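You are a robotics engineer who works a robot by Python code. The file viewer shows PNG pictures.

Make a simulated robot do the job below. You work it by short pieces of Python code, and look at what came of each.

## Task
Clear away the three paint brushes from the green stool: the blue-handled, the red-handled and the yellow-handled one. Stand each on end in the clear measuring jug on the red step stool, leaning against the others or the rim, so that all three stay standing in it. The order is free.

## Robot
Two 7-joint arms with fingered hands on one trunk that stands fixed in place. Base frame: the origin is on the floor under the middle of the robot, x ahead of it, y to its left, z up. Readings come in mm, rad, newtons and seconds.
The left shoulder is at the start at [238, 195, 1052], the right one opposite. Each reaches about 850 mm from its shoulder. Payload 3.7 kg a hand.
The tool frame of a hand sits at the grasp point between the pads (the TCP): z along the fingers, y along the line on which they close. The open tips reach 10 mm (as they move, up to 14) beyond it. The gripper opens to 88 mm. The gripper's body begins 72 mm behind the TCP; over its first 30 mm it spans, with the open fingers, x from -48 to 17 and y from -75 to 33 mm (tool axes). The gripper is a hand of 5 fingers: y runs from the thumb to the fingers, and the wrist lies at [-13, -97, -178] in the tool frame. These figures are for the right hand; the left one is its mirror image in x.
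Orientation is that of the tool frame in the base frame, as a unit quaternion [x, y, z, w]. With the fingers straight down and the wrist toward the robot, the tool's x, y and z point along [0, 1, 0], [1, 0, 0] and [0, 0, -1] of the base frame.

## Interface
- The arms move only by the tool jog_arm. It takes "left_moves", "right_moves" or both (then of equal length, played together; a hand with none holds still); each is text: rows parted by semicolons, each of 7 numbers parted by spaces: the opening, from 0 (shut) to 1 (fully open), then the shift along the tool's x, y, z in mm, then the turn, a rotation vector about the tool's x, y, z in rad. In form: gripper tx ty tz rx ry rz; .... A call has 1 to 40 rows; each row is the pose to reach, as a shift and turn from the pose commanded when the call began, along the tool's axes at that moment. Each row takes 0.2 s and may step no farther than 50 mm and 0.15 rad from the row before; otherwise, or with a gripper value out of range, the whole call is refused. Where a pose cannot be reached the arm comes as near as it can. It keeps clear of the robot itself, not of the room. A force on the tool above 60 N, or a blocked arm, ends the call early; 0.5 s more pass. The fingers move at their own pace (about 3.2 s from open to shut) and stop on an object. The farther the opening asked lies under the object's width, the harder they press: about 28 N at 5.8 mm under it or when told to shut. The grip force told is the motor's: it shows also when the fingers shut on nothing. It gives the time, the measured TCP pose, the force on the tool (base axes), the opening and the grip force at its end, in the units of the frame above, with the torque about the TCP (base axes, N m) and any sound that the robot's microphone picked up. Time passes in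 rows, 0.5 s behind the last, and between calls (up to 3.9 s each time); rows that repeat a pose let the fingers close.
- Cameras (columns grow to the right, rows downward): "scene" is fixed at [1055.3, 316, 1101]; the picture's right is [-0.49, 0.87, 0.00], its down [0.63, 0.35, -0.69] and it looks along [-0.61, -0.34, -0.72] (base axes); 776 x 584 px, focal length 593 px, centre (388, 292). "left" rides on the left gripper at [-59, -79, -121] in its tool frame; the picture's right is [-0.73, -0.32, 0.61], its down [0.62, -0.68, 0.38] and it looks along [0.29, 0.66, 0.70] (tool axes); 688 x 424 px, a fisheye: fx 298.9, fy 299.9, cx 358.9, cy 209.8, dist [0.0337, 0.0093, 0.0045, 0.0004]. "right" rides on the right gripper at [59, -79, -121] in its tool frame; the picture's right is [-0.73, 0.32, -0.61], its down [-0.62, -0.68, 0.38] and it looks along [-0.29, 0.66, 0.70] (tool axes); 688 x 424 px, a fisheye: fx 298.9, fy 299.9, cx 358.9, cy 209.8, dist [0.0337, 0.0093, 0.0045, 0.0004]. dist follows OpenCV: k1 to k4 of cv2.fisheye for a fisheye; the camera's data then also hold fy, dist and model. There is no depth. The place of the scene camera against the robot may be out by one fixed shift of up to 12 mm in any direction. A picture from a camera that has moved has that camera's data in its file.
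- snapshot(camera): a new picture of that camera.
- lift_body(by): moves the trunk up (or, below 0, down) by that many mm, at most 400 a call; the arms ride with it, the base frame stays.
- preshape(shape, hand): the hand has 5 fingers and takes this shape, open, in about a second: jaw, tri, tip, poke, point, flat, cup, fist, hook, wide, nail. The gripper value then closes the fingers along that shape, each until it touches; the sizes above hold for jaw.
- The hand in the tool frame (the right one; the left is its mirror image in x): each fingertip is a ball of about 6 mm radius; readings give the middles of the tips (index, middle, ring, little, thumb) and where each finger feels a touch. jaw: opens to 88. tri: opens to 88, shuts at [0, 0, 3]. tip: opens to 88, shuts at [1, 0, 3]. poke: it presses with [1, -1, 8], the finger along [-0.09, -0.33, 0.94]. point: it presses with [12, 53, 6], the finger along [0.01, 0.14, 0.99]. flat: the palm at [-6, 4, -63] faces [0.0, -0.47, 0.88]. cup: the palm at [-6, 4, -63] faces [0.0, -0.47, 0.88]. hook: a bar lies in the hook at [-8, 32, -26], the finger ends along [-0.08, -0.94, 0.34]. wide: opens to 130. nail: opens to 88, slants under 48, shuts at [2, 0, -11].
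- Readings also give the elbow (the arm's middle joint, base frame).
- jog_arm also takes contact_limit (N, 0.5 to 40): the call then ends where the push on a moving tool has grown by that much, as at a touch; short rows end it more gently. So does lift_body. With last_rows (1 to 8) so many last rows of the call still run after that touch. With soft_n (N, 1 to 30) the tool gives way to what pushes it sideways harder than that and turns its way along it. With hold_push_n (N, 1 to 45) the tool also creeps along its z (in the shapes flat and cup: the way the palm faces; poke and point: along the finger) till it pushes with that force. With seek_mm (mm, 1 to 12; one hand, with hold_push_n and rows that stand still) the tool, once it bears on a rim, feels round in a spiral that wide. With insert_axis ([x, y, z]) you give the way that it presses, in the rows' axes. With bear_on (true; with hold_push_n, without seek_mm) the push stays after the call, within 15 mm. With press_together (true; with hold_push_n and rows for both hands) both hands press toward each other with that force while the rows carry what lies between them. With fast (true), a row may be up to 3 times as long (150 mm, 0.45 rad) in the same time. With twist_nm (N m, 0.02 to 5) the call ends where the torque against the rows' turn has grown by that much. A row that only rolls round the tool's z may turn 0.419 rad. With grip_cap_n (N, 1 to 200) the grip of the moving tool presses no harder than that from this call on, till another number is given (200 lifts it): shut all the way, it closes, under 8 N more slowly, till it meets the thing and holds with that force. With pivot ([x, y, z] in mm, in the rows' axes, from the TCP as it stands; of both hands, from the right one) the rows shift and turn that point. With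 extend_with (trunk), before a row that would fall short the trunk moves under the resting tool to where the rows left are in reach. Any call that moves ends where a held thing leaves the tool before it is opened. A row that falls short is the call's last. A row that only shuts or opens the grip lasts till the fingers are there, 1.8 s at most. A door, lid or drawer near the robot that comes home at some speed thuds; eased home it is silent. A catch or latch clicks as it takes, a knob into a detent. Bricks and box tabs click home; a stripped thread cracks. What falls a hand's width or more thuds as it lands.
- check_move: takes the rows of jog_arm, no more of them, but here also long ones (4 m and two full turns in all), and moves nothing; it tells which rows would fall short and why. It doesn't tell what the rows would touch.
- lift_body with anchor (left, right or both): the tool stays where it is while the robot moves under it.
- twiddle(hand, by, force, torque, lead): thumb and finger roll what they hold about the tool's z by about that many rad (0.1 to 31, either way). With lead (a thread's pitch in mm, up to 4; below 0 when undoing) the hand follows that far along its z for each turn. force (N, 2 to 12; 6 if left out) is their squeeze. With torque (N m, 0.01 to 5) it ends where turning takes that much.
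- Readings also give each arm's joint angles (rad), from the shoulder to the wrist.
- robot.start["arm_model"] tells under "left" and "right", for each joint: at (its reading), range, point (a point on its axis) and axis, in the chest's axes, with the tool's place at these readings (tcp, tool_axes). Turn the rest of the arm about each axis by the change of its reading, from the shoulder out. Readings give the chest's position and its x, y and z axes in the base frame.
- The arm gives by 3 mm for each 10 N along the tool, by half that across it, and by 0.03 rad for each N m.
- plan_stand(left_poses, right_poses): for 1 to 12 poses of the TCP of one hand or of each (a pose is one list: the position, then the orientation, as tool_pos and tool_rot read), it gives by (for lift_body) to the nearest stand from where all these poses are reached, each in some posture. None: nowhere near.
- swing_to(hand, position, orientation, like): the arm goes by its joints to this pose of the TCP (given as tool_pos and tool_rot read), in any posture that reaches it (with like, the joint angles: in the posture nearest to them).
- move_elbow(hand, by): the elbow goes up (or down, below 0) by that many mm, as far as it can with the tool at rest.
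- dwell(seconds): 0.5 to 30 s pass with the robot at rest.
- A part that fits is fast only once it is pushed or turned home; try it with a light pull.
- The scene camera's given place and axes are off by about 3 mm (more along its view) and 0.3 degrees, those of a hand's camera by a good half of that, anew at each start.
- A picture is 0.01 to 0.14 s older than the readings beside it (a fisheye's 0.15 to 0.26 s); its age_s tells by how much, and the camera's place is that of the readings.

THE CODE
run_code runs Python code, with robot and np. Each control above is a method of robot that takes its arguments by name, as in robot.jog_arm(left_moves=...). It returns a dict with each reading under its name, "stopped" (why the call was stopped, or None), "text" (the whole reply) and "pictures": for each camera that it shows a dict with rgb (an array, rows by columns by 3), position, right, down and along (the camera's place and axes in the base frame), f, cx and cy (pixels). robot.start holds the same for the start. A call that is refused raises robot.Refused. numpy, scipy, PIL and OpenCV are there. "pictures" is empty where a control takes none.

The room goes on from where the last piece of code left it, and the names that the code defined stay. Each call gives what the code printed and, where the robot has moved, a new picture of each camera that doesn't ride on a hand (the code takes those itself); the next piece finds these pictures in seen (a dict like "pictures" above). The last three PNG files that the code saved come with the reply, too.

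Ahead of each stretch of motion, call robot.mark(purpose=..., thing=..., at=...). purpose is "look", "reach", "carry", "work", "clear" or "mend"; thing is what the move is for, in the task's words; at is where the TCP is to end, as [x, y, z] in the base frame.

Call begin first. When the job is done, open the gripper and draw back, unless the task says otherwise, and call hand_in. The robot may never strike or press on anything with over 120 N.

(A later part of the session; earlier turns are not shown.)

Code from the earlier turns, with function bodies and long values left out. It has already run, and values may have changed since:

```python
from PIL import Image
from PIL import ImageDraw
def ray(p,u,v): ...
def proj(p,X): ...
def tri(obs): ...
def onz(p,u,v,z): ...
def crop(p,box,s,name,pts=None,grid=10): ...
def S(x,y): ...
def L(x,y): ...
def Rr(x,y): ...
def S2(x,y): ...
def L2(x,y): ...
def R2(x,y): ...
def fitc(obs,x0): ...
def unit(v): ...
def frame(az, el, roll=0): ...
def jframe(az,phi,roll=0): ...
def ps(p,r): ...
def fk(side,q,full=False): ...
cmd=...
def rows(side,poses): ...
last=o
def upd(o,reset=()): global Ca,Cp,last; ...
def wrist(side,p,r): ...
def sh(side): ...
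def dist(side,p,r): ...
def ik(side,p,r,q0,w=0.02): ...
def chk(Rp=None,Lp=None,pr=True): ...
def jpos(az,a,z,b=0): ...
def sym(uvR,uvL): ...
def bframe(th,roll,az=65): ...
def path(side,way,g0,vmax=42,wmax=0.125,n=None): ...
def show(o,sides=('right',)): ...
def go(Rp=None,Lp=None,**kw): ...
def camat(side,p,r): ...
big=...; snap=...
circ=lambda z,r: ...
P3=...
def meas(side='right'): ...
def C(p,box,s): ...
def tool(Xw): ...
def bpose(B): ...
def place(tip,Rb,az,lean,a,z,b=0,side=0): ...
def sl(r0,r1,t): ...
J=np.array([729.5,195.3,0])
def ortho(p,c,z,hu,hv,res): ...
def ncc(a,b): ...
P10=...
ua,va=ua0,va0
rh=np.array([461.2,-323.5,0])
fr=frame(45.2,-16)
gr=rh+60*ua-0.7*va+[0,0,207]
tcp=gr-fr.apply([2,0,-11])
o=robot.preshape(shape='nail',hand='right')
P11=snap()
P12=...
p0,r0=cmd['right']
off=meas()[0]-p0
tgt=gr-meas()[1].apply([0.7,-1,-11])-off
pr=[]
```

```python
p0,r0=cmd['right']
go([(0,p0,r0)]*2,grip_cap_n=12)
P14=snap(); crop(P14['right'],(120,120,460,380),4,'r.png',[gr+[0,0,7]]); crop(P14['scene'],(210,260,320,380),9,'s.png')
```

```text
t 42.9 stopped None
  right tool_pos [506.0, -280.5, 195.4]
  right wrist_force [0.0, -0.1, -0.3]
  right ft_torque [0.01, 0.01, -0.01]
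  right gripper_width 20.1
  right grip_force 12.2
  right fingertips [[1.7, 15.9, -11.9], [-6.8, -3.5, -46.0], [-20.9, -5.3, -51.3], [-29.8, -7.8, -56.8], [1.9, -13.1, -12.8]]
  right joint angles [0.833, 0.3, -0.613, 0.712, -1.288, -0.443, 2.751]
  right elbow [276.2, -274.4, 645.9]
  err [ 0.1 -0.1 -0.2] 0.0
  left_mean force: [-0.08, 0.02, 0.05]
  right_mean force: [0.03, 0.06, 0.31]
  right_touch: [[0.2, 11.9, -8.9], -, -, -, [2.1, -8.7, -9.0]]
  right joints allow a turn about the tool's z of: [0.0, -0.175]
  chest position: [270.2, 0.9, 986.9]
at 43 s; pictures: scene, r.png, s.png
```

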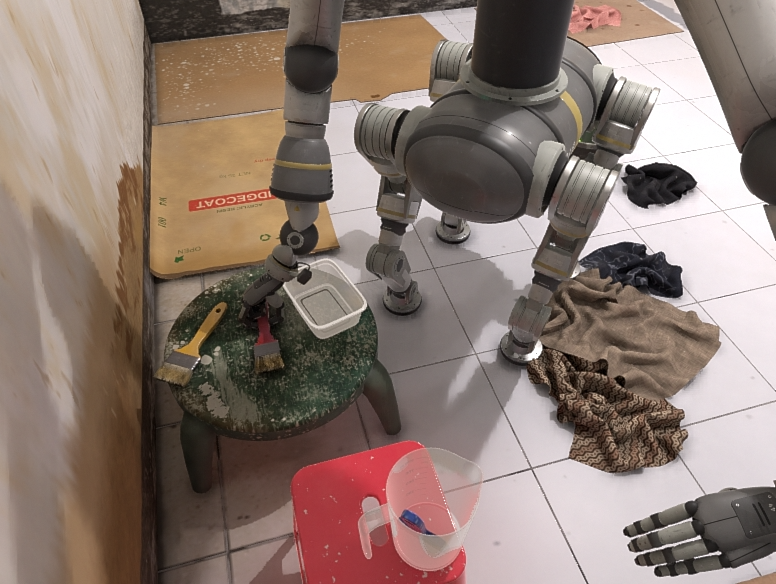

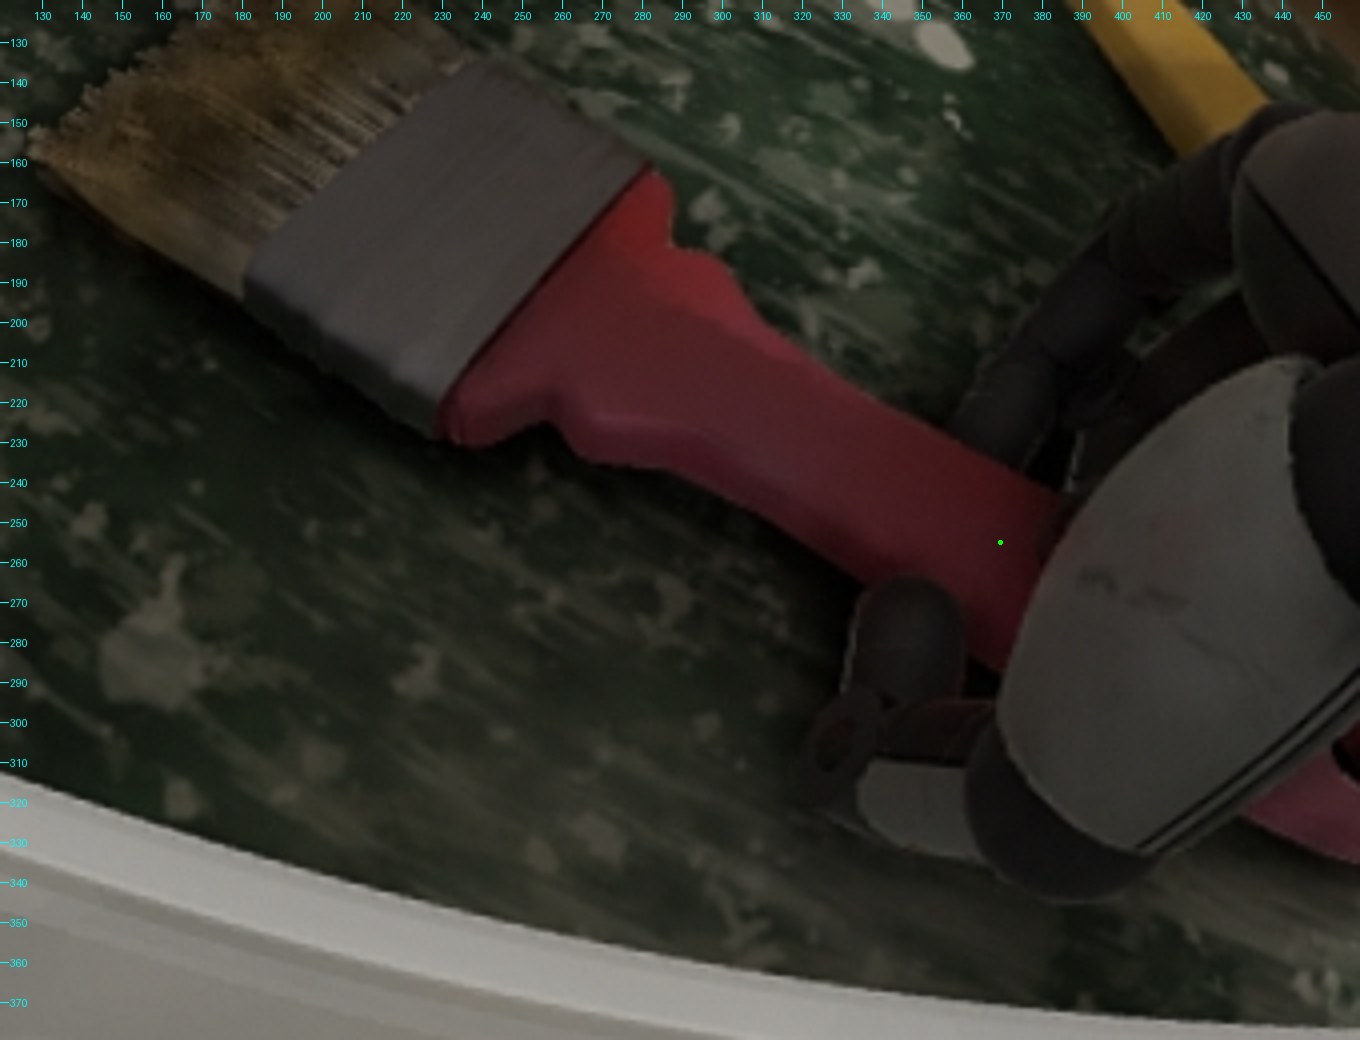

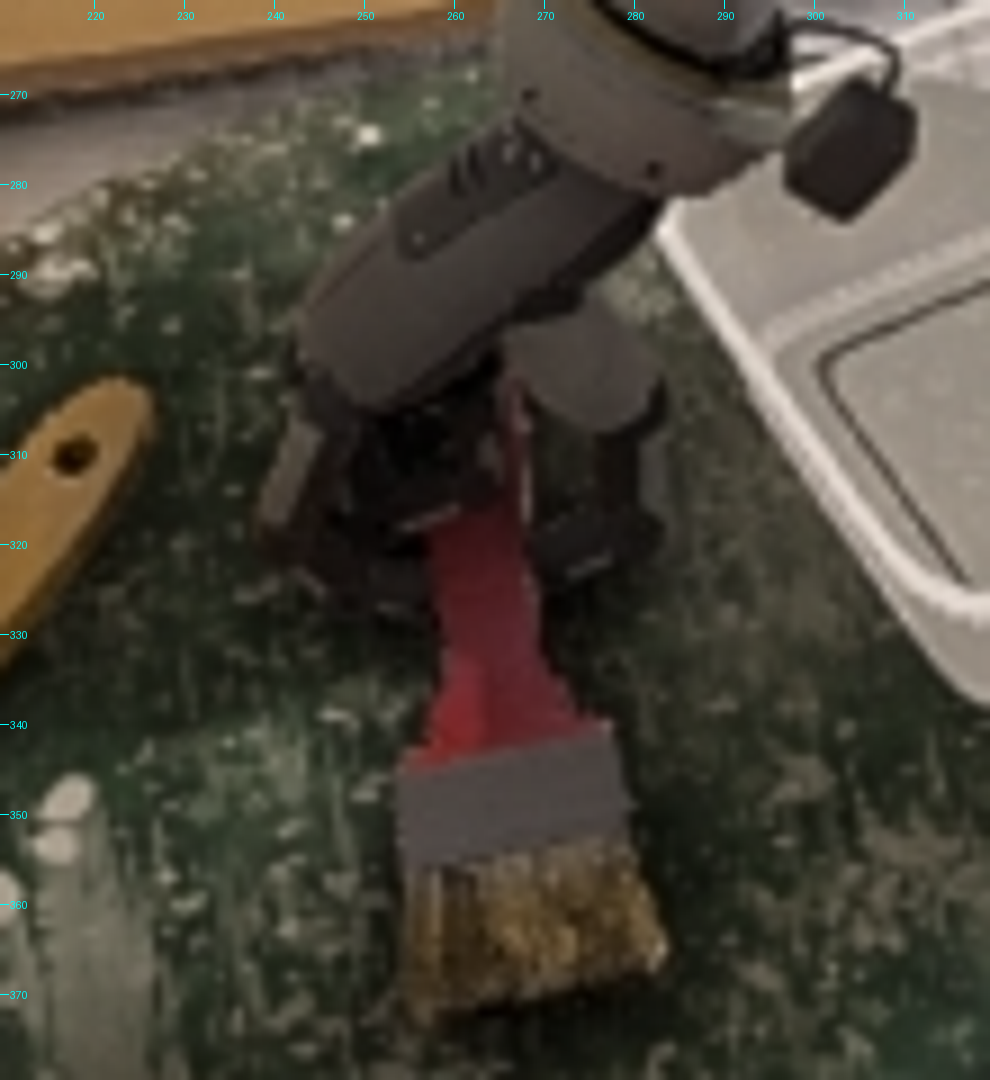

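```python
robot.mark(purpose='carry',thing='red-handled paint brush',at=list(jpos(0,5,395)))
p0,r0=cmd['right']
go([(0,p0+[0,0,z],r0) for z in (3,8,15,23,31,37,40)])
P15=snap(); crop(P15['right'],(120,90,460,350),4,'r.png'); crop(P15['scene'],(210,260,320,380),9,'s.png')
```

```text
t 44.6 stopped None
  right tool_pos [506.0, -281.0, 235.4]
  right wrist_force [-0.7, -0.1, 0.1]
  right ft_torque [0.02, 0.0, -0.04]
  right gripper_width 18.6
  right grip_force 11.4
  right fingertips [[1.7, 15.9, -11.9], [-7.1, -2.3, -49.3], [-20.8, -3.7, -54.5], [-31.4, -5.3, -59.6], [2.5, -13.0, -12.1]]
  right joint angles [0.688, 0.398, -0.546, 1.072, -0.941, -0.515, 2.353]
  right elbow [232.4, -311.7, 659.7]
  err [ 0.1 -0.6 -0.2] 0.0
  right_touch: [[0.1, 12.2, -9.3], -, -, -, [2.4, -9.1, -8.8]]
  right joints allow a turn about the tool's z of: [0.0, -0.524]
  chest position: [270.1, 0.8, 986.9]
at 45 s; pictures: scene, r.png, s.png
```

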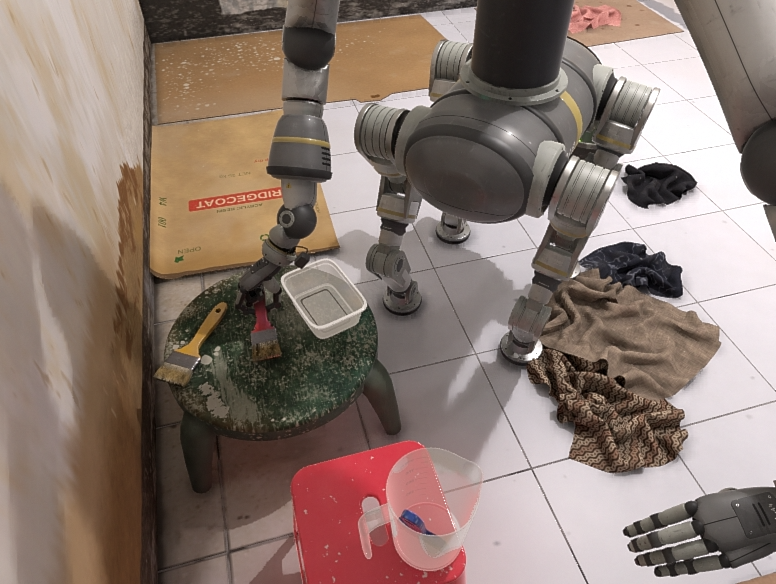

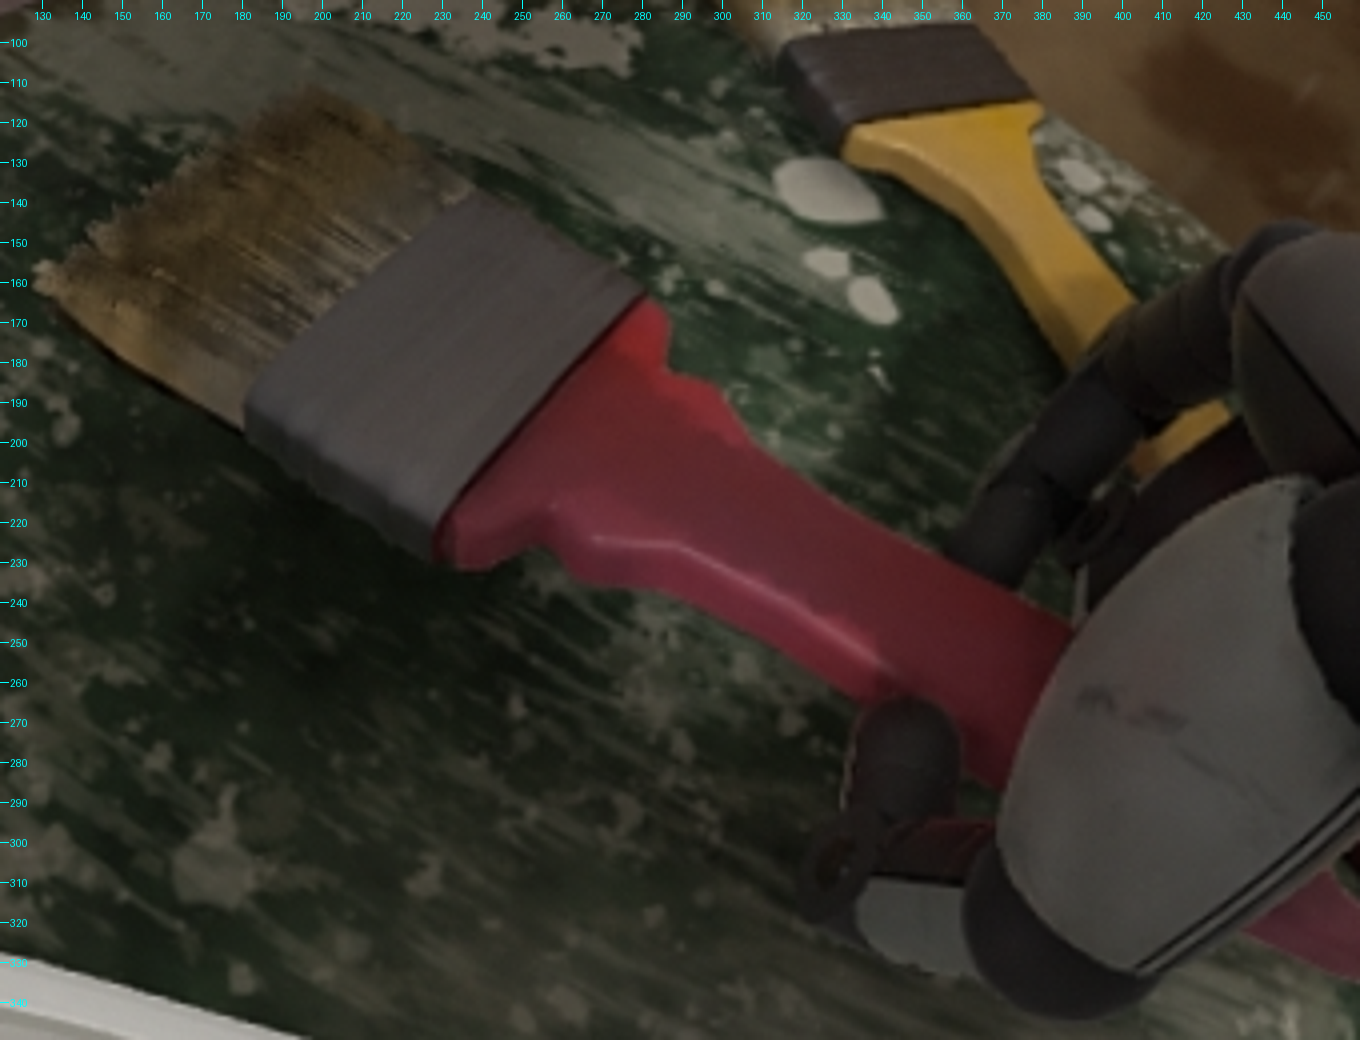

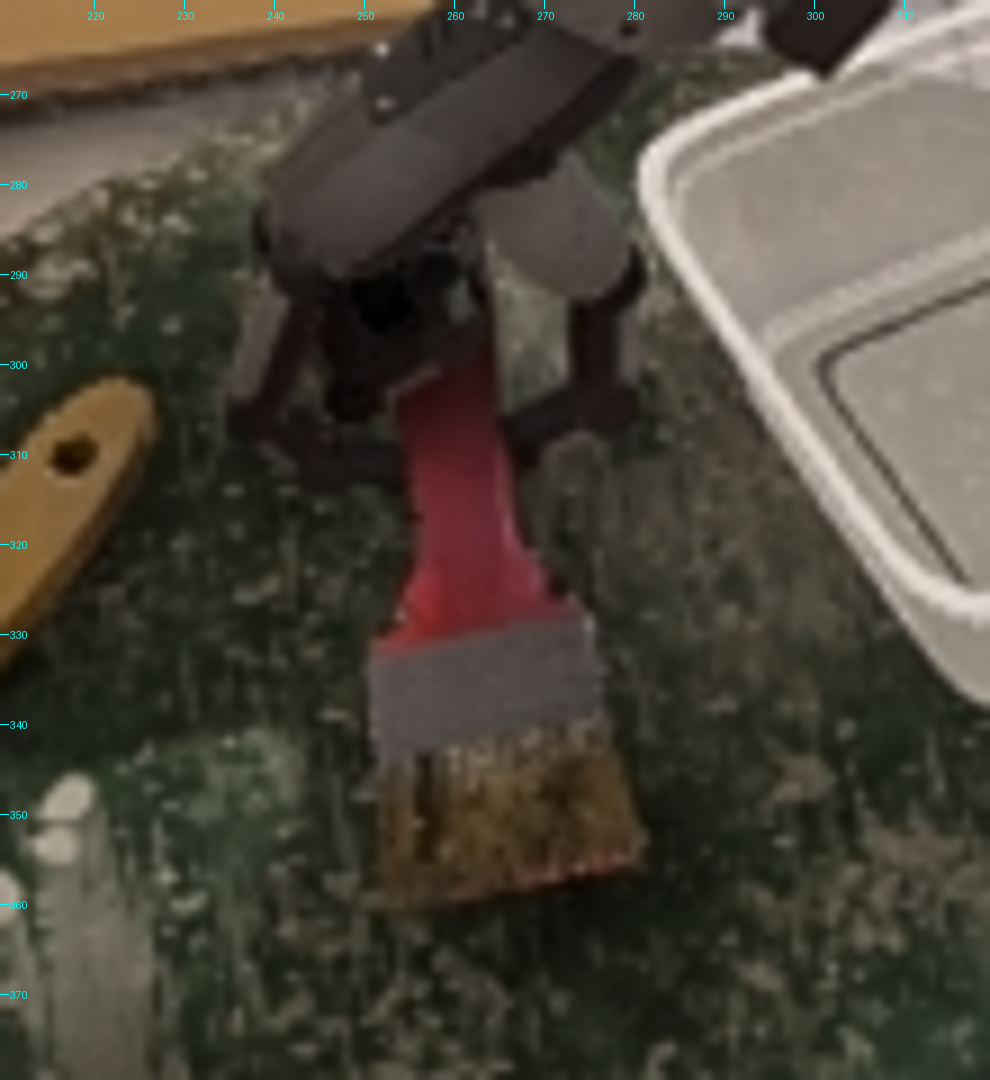

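```python
s_=C(P15['scene'],(210,260),9); r_=C(P15['right'],(120,90),4)
B={}
for k,o in {'fo':[s_(372,660),r_(645,292)],'fi':[s_(586,620),r_(440,512)],'bo':[s_(380,910),r_(318,86)],'bi':[s_(648,860),r_(35,272)]}.items():
    x,e=tri(o); B[k]=tool(x); print(k,x,e,B[k].round(1))
B['hole']=np.array([2,1.5,-13.]); tip,Rb=bpose(B); print(tip,np.linalg.norm(tip-B['hole']),np.degrees(Rb.as_rotvec()))
HP=np.array([[2,1,-12],[3,-38,-17],[4,-38,-50],[3,36,-20],[5,50,-38],[10,22,-70],[12,-25,-85],[59,-79,-121]])
for az in (-5,5,15):
  for l,a,sd in ((8,-10,0),(12,-10,0),(8,-10,-5),(10,-5,0)):
    p,r=place(tip,Rb,az,l,a,275,0,sd); print(az,l,a,sd,dist('right',p,r),(p+r.apply(HP))[:,2].round(),(p+r.apply(HP[0])-J).round())
```

```text
fo [ 560.5 -254.8  254.5] [0.6, 0.6] [60.2 19.8 -3.1]
fi [ 531.4 -222.7  256.1] [1.4, 1.4] [ 62.5 -23.5  -4. ]
bo [ 608.4 -216.8  249.2] [1.2, 1.2] [117.3  26.7  18.3]
bi [ 574.1 -177.5  251.6] [2.6, 2.6] [121.2 -25.4  17.1]
[119.20231443   0.6770095   17.7125631 ] 121.16237598530107 [  2.24007754 -14.68965251  -0.10479749]
-5 8 -10 0 655 [395. 395. 407. 397. 402. 410. 413. 383.] [  8.  -1. 395.]
-5 12 -10 0 655 [393. 394. 408. 396. 403. 412. 417. 390.] [ 16.  -2. 393.]
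-5 8 -10 -5 658 [394. 398. 410. 394. 398. 408. 415. 390.] [  9.   9. 394.]
-5 10 -5 0 657 [394. 395. 407. 397. 403. 411. 415. 387.] [ 17.  -2. 394.]
5 8 -10 0 654 [395. 395. 407. 397. 402. 410. 413. 383.] [  8.   0. 395.]
5 12 -10 0 655 [393. 394. 408. 396. 403. 412. 417. 390.] [ 16.   1. 393.]
5 8 -10 -5 654 [394. 398. 410. 394. 398. 408. 415. 390.] [  7.  11. 394.]
5 10 -5 0 657 [394. 395. 407. 397. 403. 411. 415. 387.] [ 17.   1. 394.]
15 8 -10 0 657 [395. 395. 407. 397. 402. 410. 413. 383.] [  8.   2. 395.]
15 12 -10 0 659 [393. 394. 408. 396. 403. 412. 417. 390.] [ 16.   4. 393.]
15 8 -10 -5 655 [394. 398. 410. 394. 398. 408. 415. 390.] [  5.  12. 394.]
15 10 -5 0 661 [394. 395. 407. 397. 403. 411. 415. 387.] [ 17.   4. 394.]
at 45 s; pictures: none, as the robot has not moved
```

```python
AZ=2
for z in (280,285,290,295): print(z,dist('right',*place(tip,Rb,AZ,9,-14,z,-9)))
pa,ra=place(tip,Rb,AZ,9,-14,408,-6); pe,re_=place(tip,Rb,AZ,9,-14,290,-9)
p0,r0=cmd['right']
w1=[(0,p0+[5,8,65],sl(r0,ra,.06)),(0,[535,-215,400],sl(r0,ra,.4)),(0,[560,-130,470],sl(r0,ra,.8))]
w2=[(0,[630,50,528],sl(r0,ra,.97)),(0,pa,ra)]
pr=path('right',w1,0,vmax=30,wmax=.11); print(len(pr))
print([round((p+r.apply(tip))[2]) for g,p,r in pr])
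if chk(pr+w2+[(0,pe,re_)]).startswith('every'):
    robot.mark(purpose='carry',thing='red-handled paint brush',at=list(pe))
    go(pr)
    P16=snap(); crop(P16['right'],(120,90,460,350),4,'r.png')
```

```text
280 644
285 641
290 637
295 633
22
[261, 282, 307, 322, 333, 342, 349, 353, 356, 358, 360, 361, 363, 364, 365, 366, 366, 367, 367, 367, 367, 367]
every row is in reach
t 49.3 stopped None
  right tool_pos [558.5, -129.2, 470.6]
  right wrist_force [0.4, -0.4, -0.1]
  right ft_torque [-0.05, -0.04, -0.02]
  right gripper_width 18.6
  right grip_force 12.5
  right fingertips [[1.7, 15.9, -11.9], [-7.1, -2.3, -49.3], [-20.8, -3.7, -54.5], [-31.4, -5.3, -59.6], [2.5, -13.0, -12.1]]
  right joint angles [0.927, 0.866, -1.257, 1.841, -1.546, -0.73, 1.185]
  right elbow [293.4, -430.1, 735.1]
  err [-1.5  0.8  0.6] 0.003
  right_touch: [[0.5, 12.5, -9.4], -, -, -, [2.7, -9.6, -8.7]]
  right joints allow a turn about the tool's z of: [0.349, -3.491]
  chest position: [270.3, 1.0, 986.6]
at 49 s; pictures: scene, r.png
```

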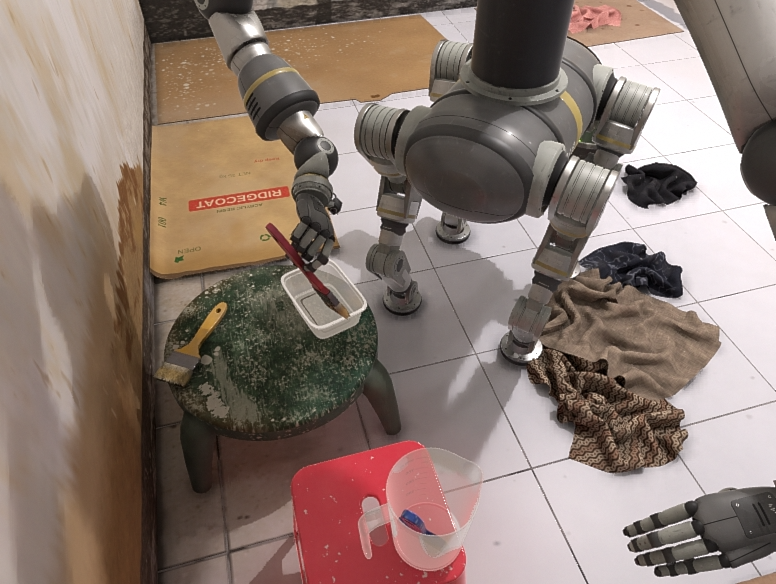

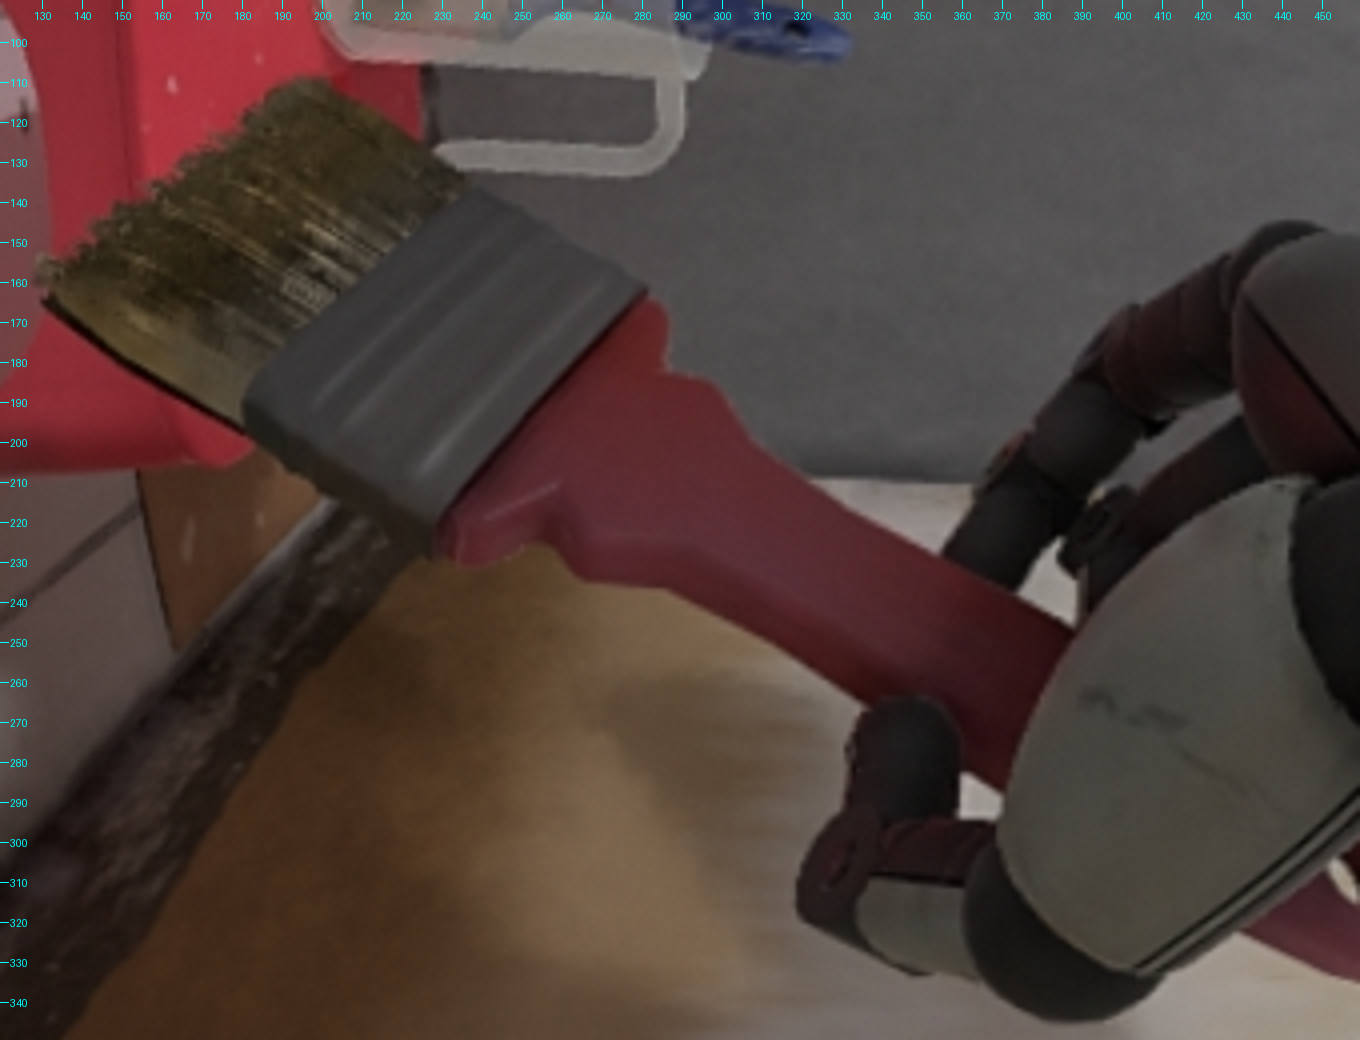

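```python
cmd['right']=(meas()[0],cmd['right'][1]); p0,r0=cmd['right']
pb,_=place(tip,Rb,AZ,9,-35,418,-35); pc,_=place(tip,Rb,AZ,9,-14,385,-8); pd,_=place(tip,Rb,AZ,9,-14,300,-9)
pr=path('right',[(0,[640,50,525],sl(r0,ra,.8)),(0,pb,ra),(0,pc,ra),(0,pd,ra)],0,vmax=28,wmax=.11)
for g,p,r in pr:
    c=[p+r.apply(B[k]) for k in('bo','bi')]; print([(round(np.hypot(*(x-J)[:2])),round(x[2])) for x in c],end=' ')
if chk(pr+[(0,pe,re_)]).startswith('every'):
    go(pr)
    P17=snap(); big(P17['right'],'r.png'); crop(P17['left'],(370,0,570,250),5,'l.png',circ(233.4,48.5)); crop(P17['scene'],(340,400,540,584),6,'s.png')
    print(meas()[0]+meas()[1].apply(tip)-J,dist('right',*meas()))
    for l,a,z in ((9,-14,286),(9,-14,282),(9,-14,278),(9,-20,280),(9,-20,276),(12,-22,276)):
        q=place(tip,Rb,AZ,l,a,z,-10); print(l,a,z,dist('right',*q),end=' '); chk([(0,*q)])
```

```text
[(316, 379), (363, 361)] [(304, 383), (351, 367)] [(285, 389), (331, 374)] [(265, 395), (311, 382)] [(245, 400), (289, 389)] [(224, 405), (267, 395)] [(203, 409), (245, 400)] [(180, 412), (221, 404)] [(158, 414), (197, 407)] [(133, 416), (172, 410)] [(107, 417), (145, 412)] [(81, 419), (119, 414)] [(56, 420), (93, 416)] [(36, 420), (71, 416)] [(22, 406), (47, 402)] [(23, 382), (37, 379)] [(23, 359), (37, 355)] [(22, 332), (37, 328)] [(22, 312), (38, 309)] [(22, 302), (38, 298)] every row is in reach
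t 53.9 stopped None
  right tool_pos [744.7, 185.1, 417.8]
  right wrist_force [-0.7, -0.9, 0.1]
  right ft_torque [-0.01, -0.03, 0.0]
  right gripper_width 18.7
  right grip_force 11.7
  right fingertips [[1.7, 15.9, -11.9], [-7.1, -2.3, -49.3], [-20.8, -3.7, -54.5], [-31.4, -5.3, -59.6], [1.3, -13.5, -12.1]]
  right joint angles [1.499, -0.148, -1.529, 0.621, -1.693, -0.396, 1.243]
  right elbow [458.5, -114.3, 699.9]
  err [-2.8 -0.8  1.5] 0.004
  right_touch: [[-0.2, 11.7, -8.7], -, -, -, [1.8, -9.5, -9.7]]
  right joints allow a turn about the tool's z of: [0.175, 0.0]
  chest position: [270.2, 0.9, 986.8]
[-16.3215679  -10.40276322 301.48261246] 626
9 -14 286 639 every row is in reach
9 -14 282 642 every row is in reach
9 -14 278 645 every row is in reach
9 -20 280 641 every row is in reach
9 -20 276 644 every row is in reach
12 -22 276 644 every row is in reach
at 54 s; pictures: scene, r.png, l.png, s.png
```

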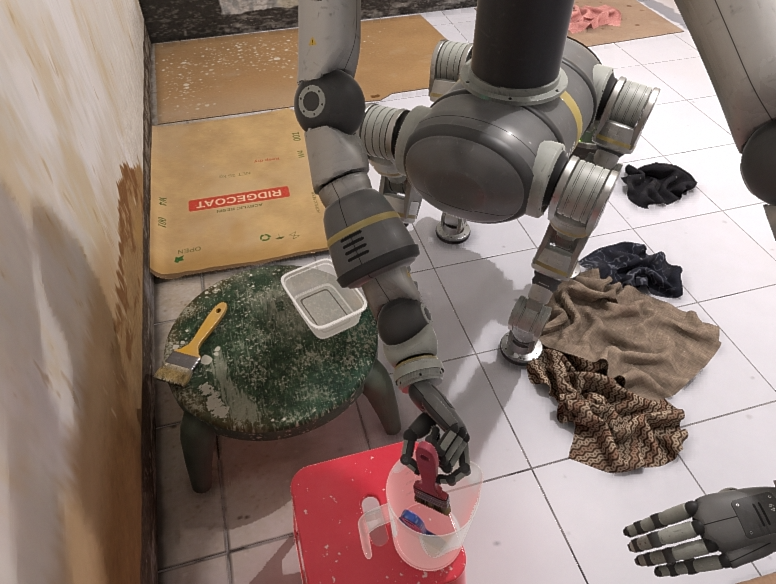

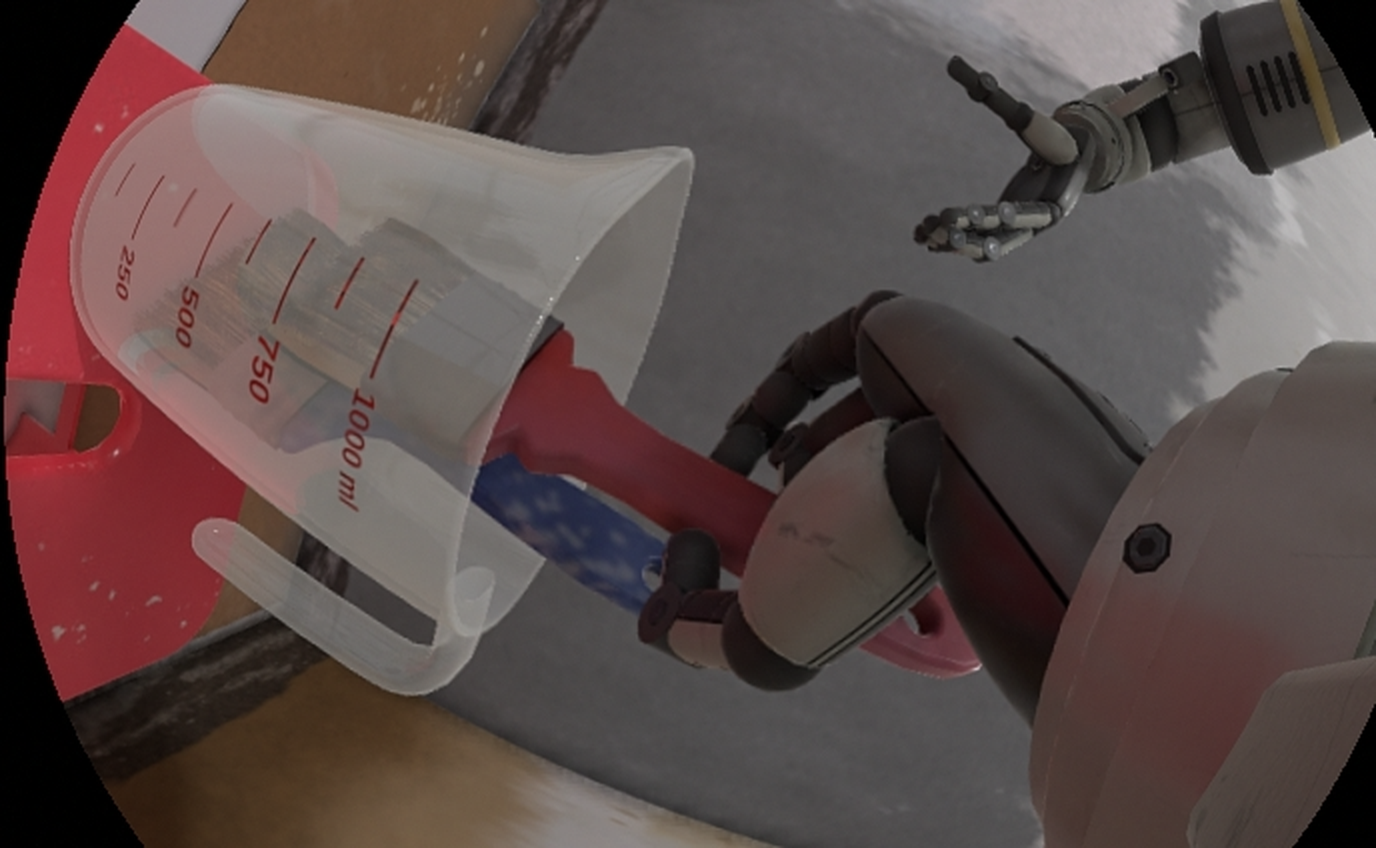

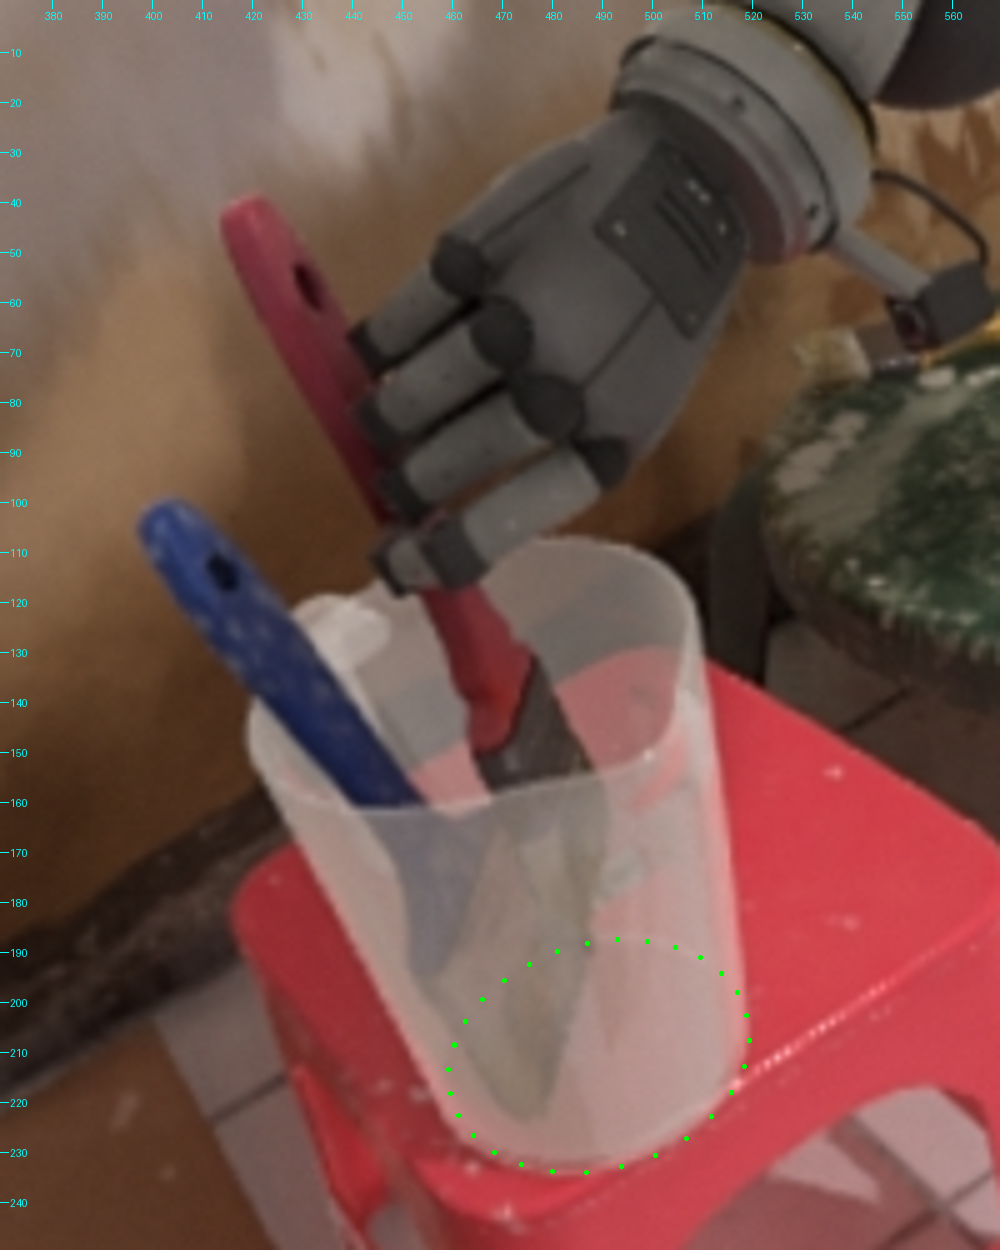

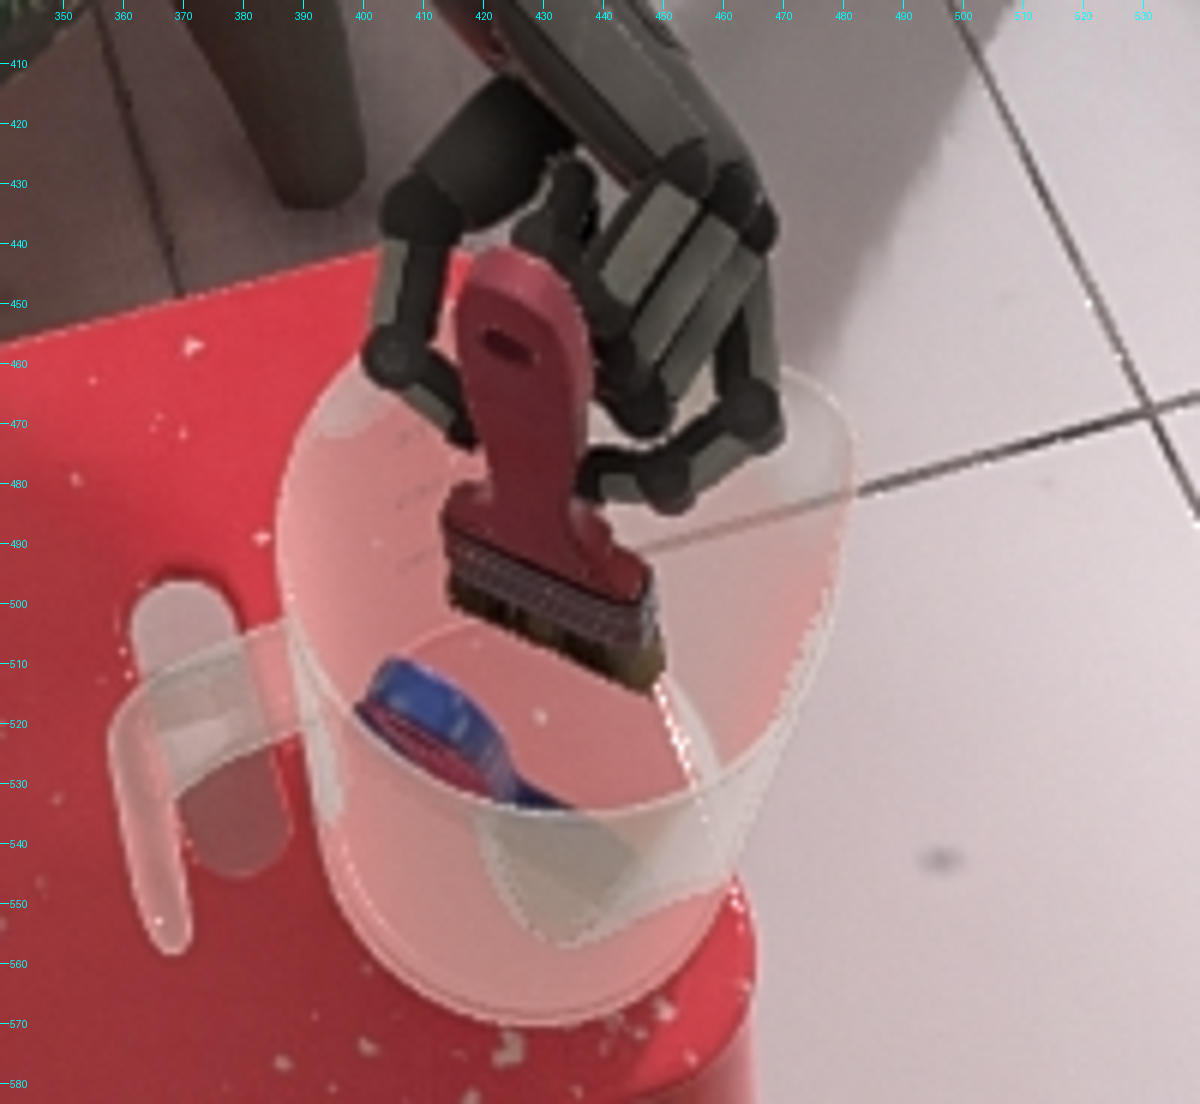

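```python
cmd['right']=(meas()[0],cmd['right'][1]); p0,r0=cmd['right']
p3,r3=place(tip,Rb,AZ,10,-14,287,-10); print(dist('right',p3,r3))
pr=[(0,p0+(p3-p0)*t,sl(r0,r3,t)) for t in (.25,.55,.8,.95,1)]
pr+=[(0.25,p3,r3),(0.25,p3,r3),(0.29,p3,r3),(0.29,p3,r3),(0.42,p3,r3)]
go(pr)
P18=snap(); big(P18['right'],'r.png'); crop(P18['left'],(370,0,570,250),5,'l.png',circ(233.4,48.5)); crop(P18['scene'],(340,400,540,584),6,'s.png')
```

```text
639
t 57.1 stopped None
  right tool_pos [751.9, 184.3, 403.2]
  right wrist_force [0.2, 0.6, -0.3]
  right ft_torque [-0.01, -0.03, -0.02]
  right gripper_width 37.7
  right grip_force 0.1
  right fingertips [[0.5, 25.6, -9.6], [-7.8, -2.9, -40.0], [-20.4, -5.6, -48.8], [-30.6, -6.3, -54.4], [1.3, -24.9, -12.8]]
  right joint angles [1.534, -0.272, -1.698, 0.346, -1.827, -0.461, 1.592]
  right elbow [455.8, -76.7, 712.0]
  err [ 2.3 -0.7  0.5] 0.005
  left_mean force: [0.0, 0.19, -0.03]
  right_mean force: [-0.06, 0.05, -0.22]
  right joints allow a turn about the tool's z of: [0.0, 0.0]
  chest position: [270.2, 0.9, 986.8]
at 57 s; pictures: scene, r.png, l.png, s.png
```

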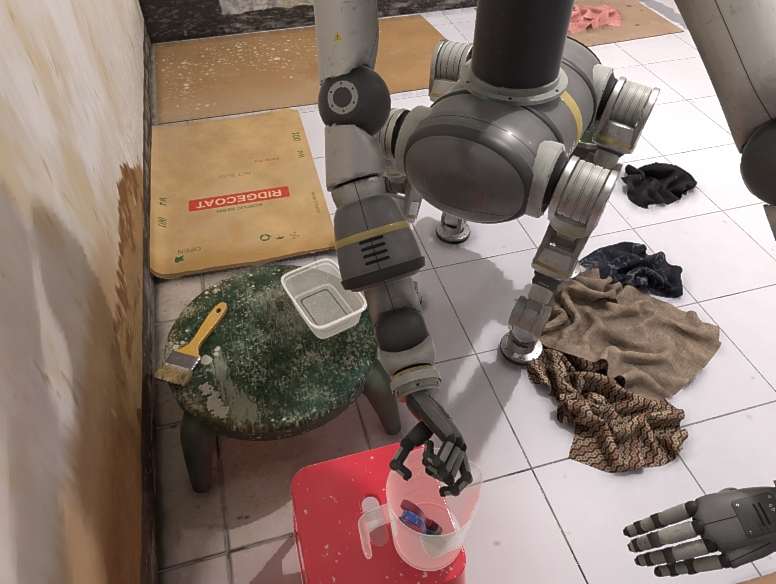

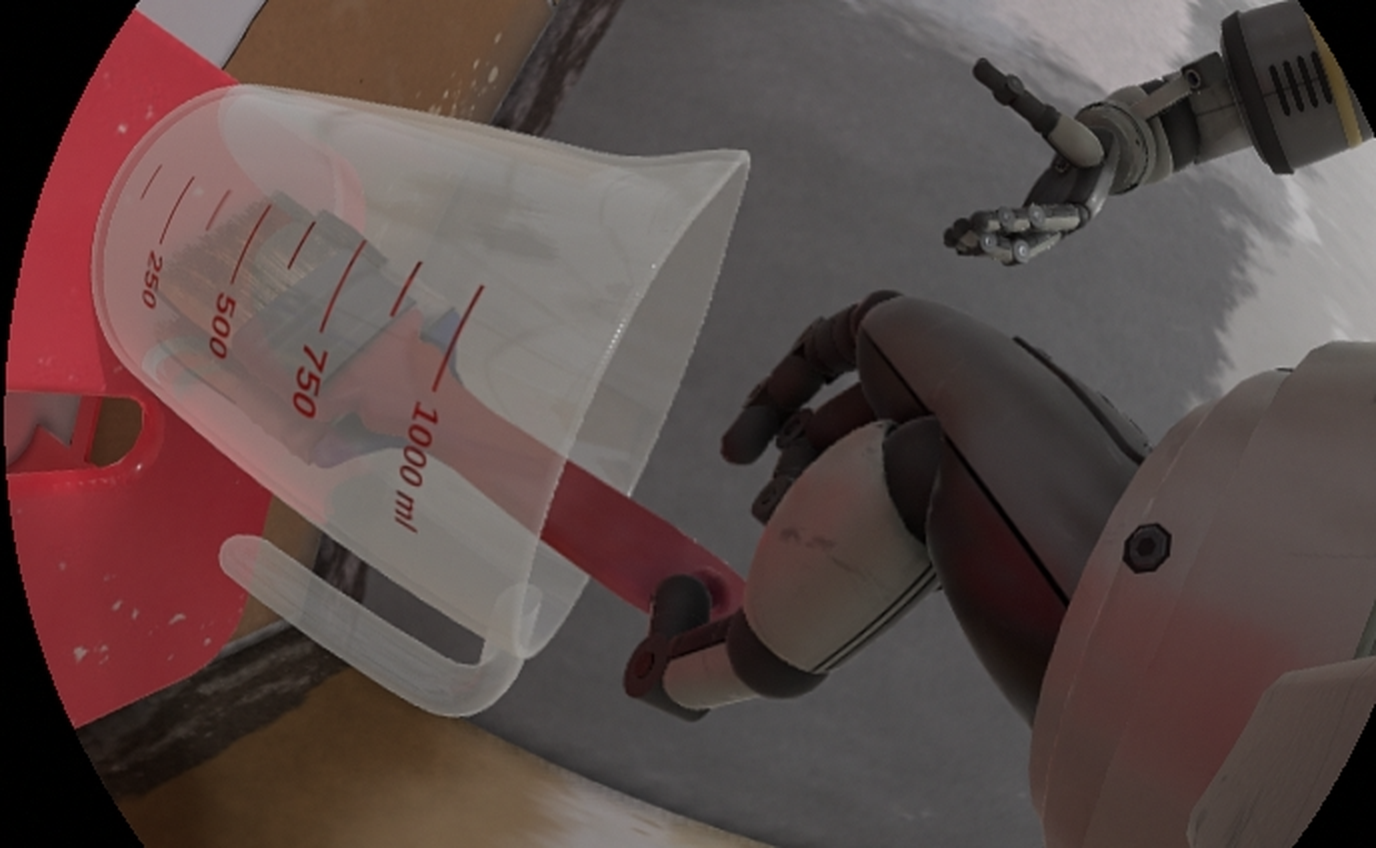

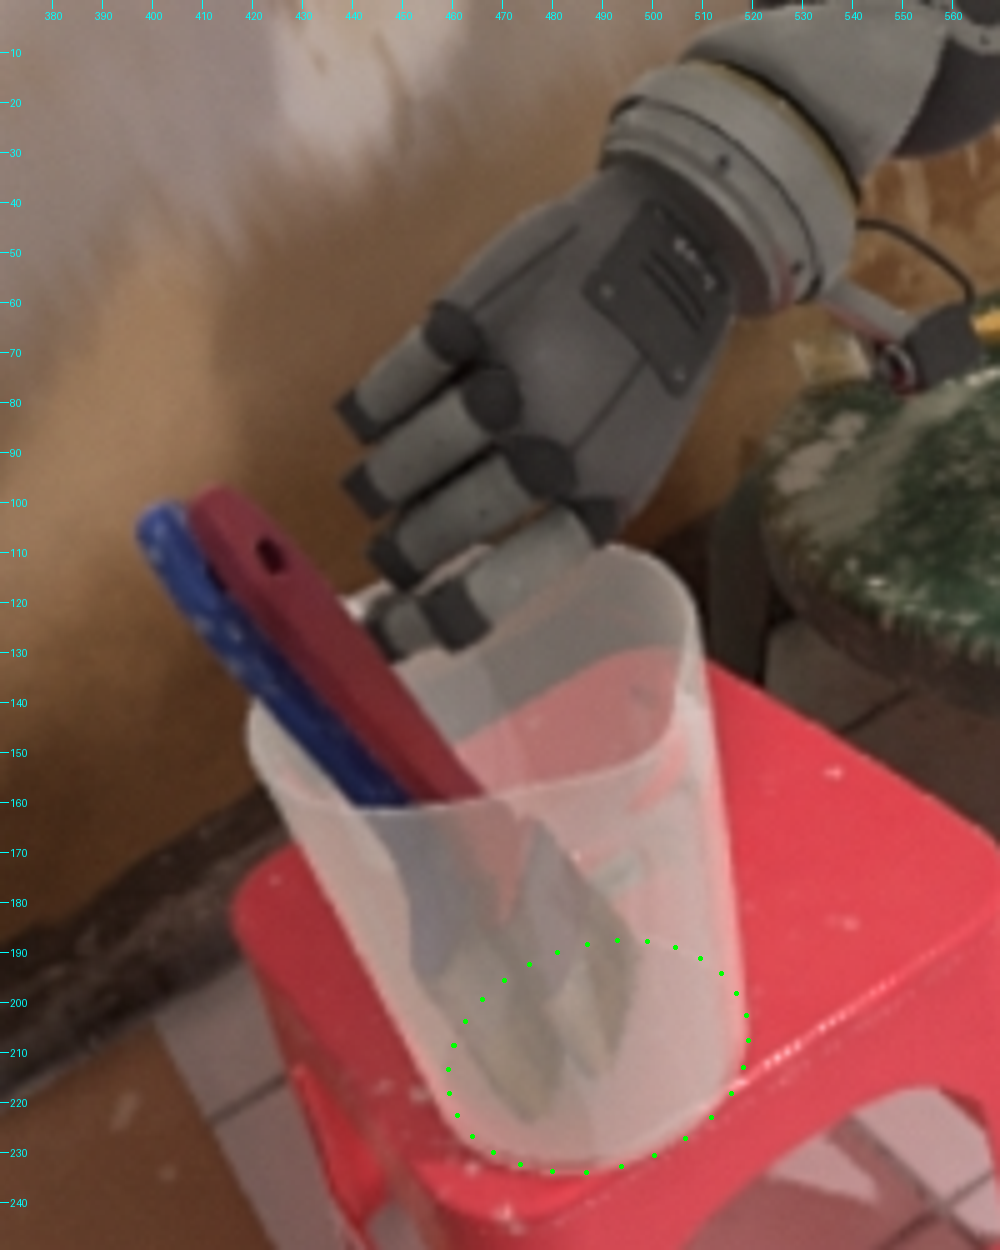

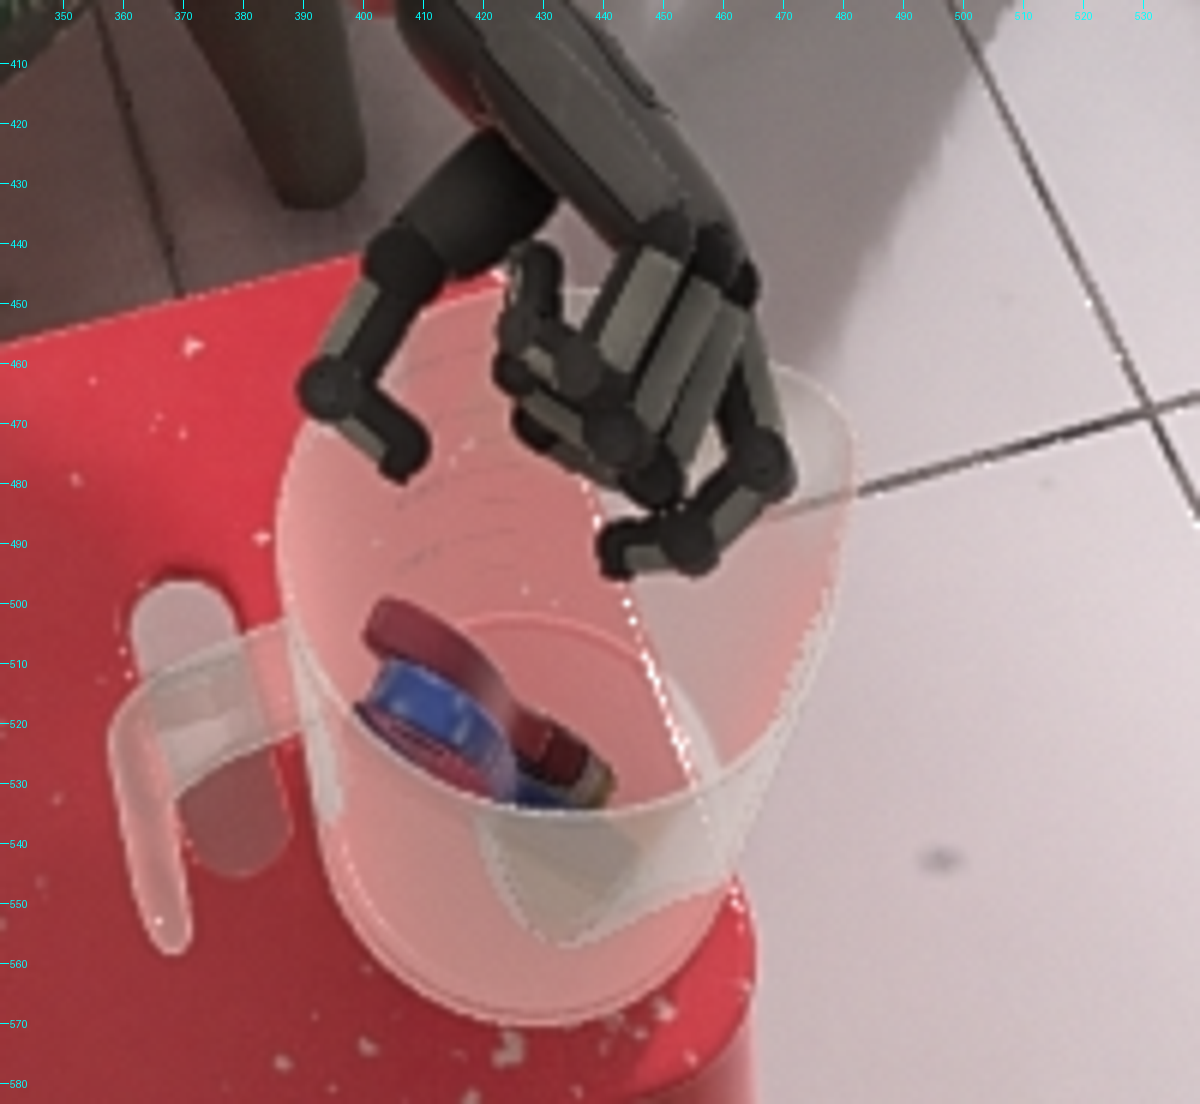

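```python
ua0,va0=ua.copy(),va.copy()
c0=onz(P18['scene'],160+350/6-.5,240+423/6-.5,214); print(c0)
ua=unit([np.cos(np.radians(10)),np.sin(np.radians(10)),0]); va=np.array([ua[1],-ua[0],0]); cc=c0+80*ua
ims=[]
for p in (P18['scene'],P11['right'],P12['right']):
    im=Image.fromarray(ortho(p,cc[:2],214,120,50,0.25)); d=ImageDraw.Draw(im)
    d.line([0,200,960,200],fill='lime'); d.line([160,150,160,250],fill='lime'); ims.append(np.array(im))
Image.fromarray(np.vstack(ims)).save('s.png')
uy,vy=ua.copy(),va.copy(); ua,va=ua0,va0
for s in (0,15,30):
    print(s,[[dist('right',np.r_[(c0+s*uy)[:2],207]-frame(az,-th).apply([1,0,-11.5]),frame(az,-th)) for th in (8,12,16)] for az in (10,18,25)])
```

```text
[ 521.9 -377.3  214. ]
0 [[636, 636, 637], [634, 635, 636], [633, 634, 636]]
15 [[640, 640, 641], [638, 638, 639], [637, 637, 639]]
30 [[645, 644, 645], [642, 642, 643], [640, 641, 643]]
at 57 s; pictures: s.png
```

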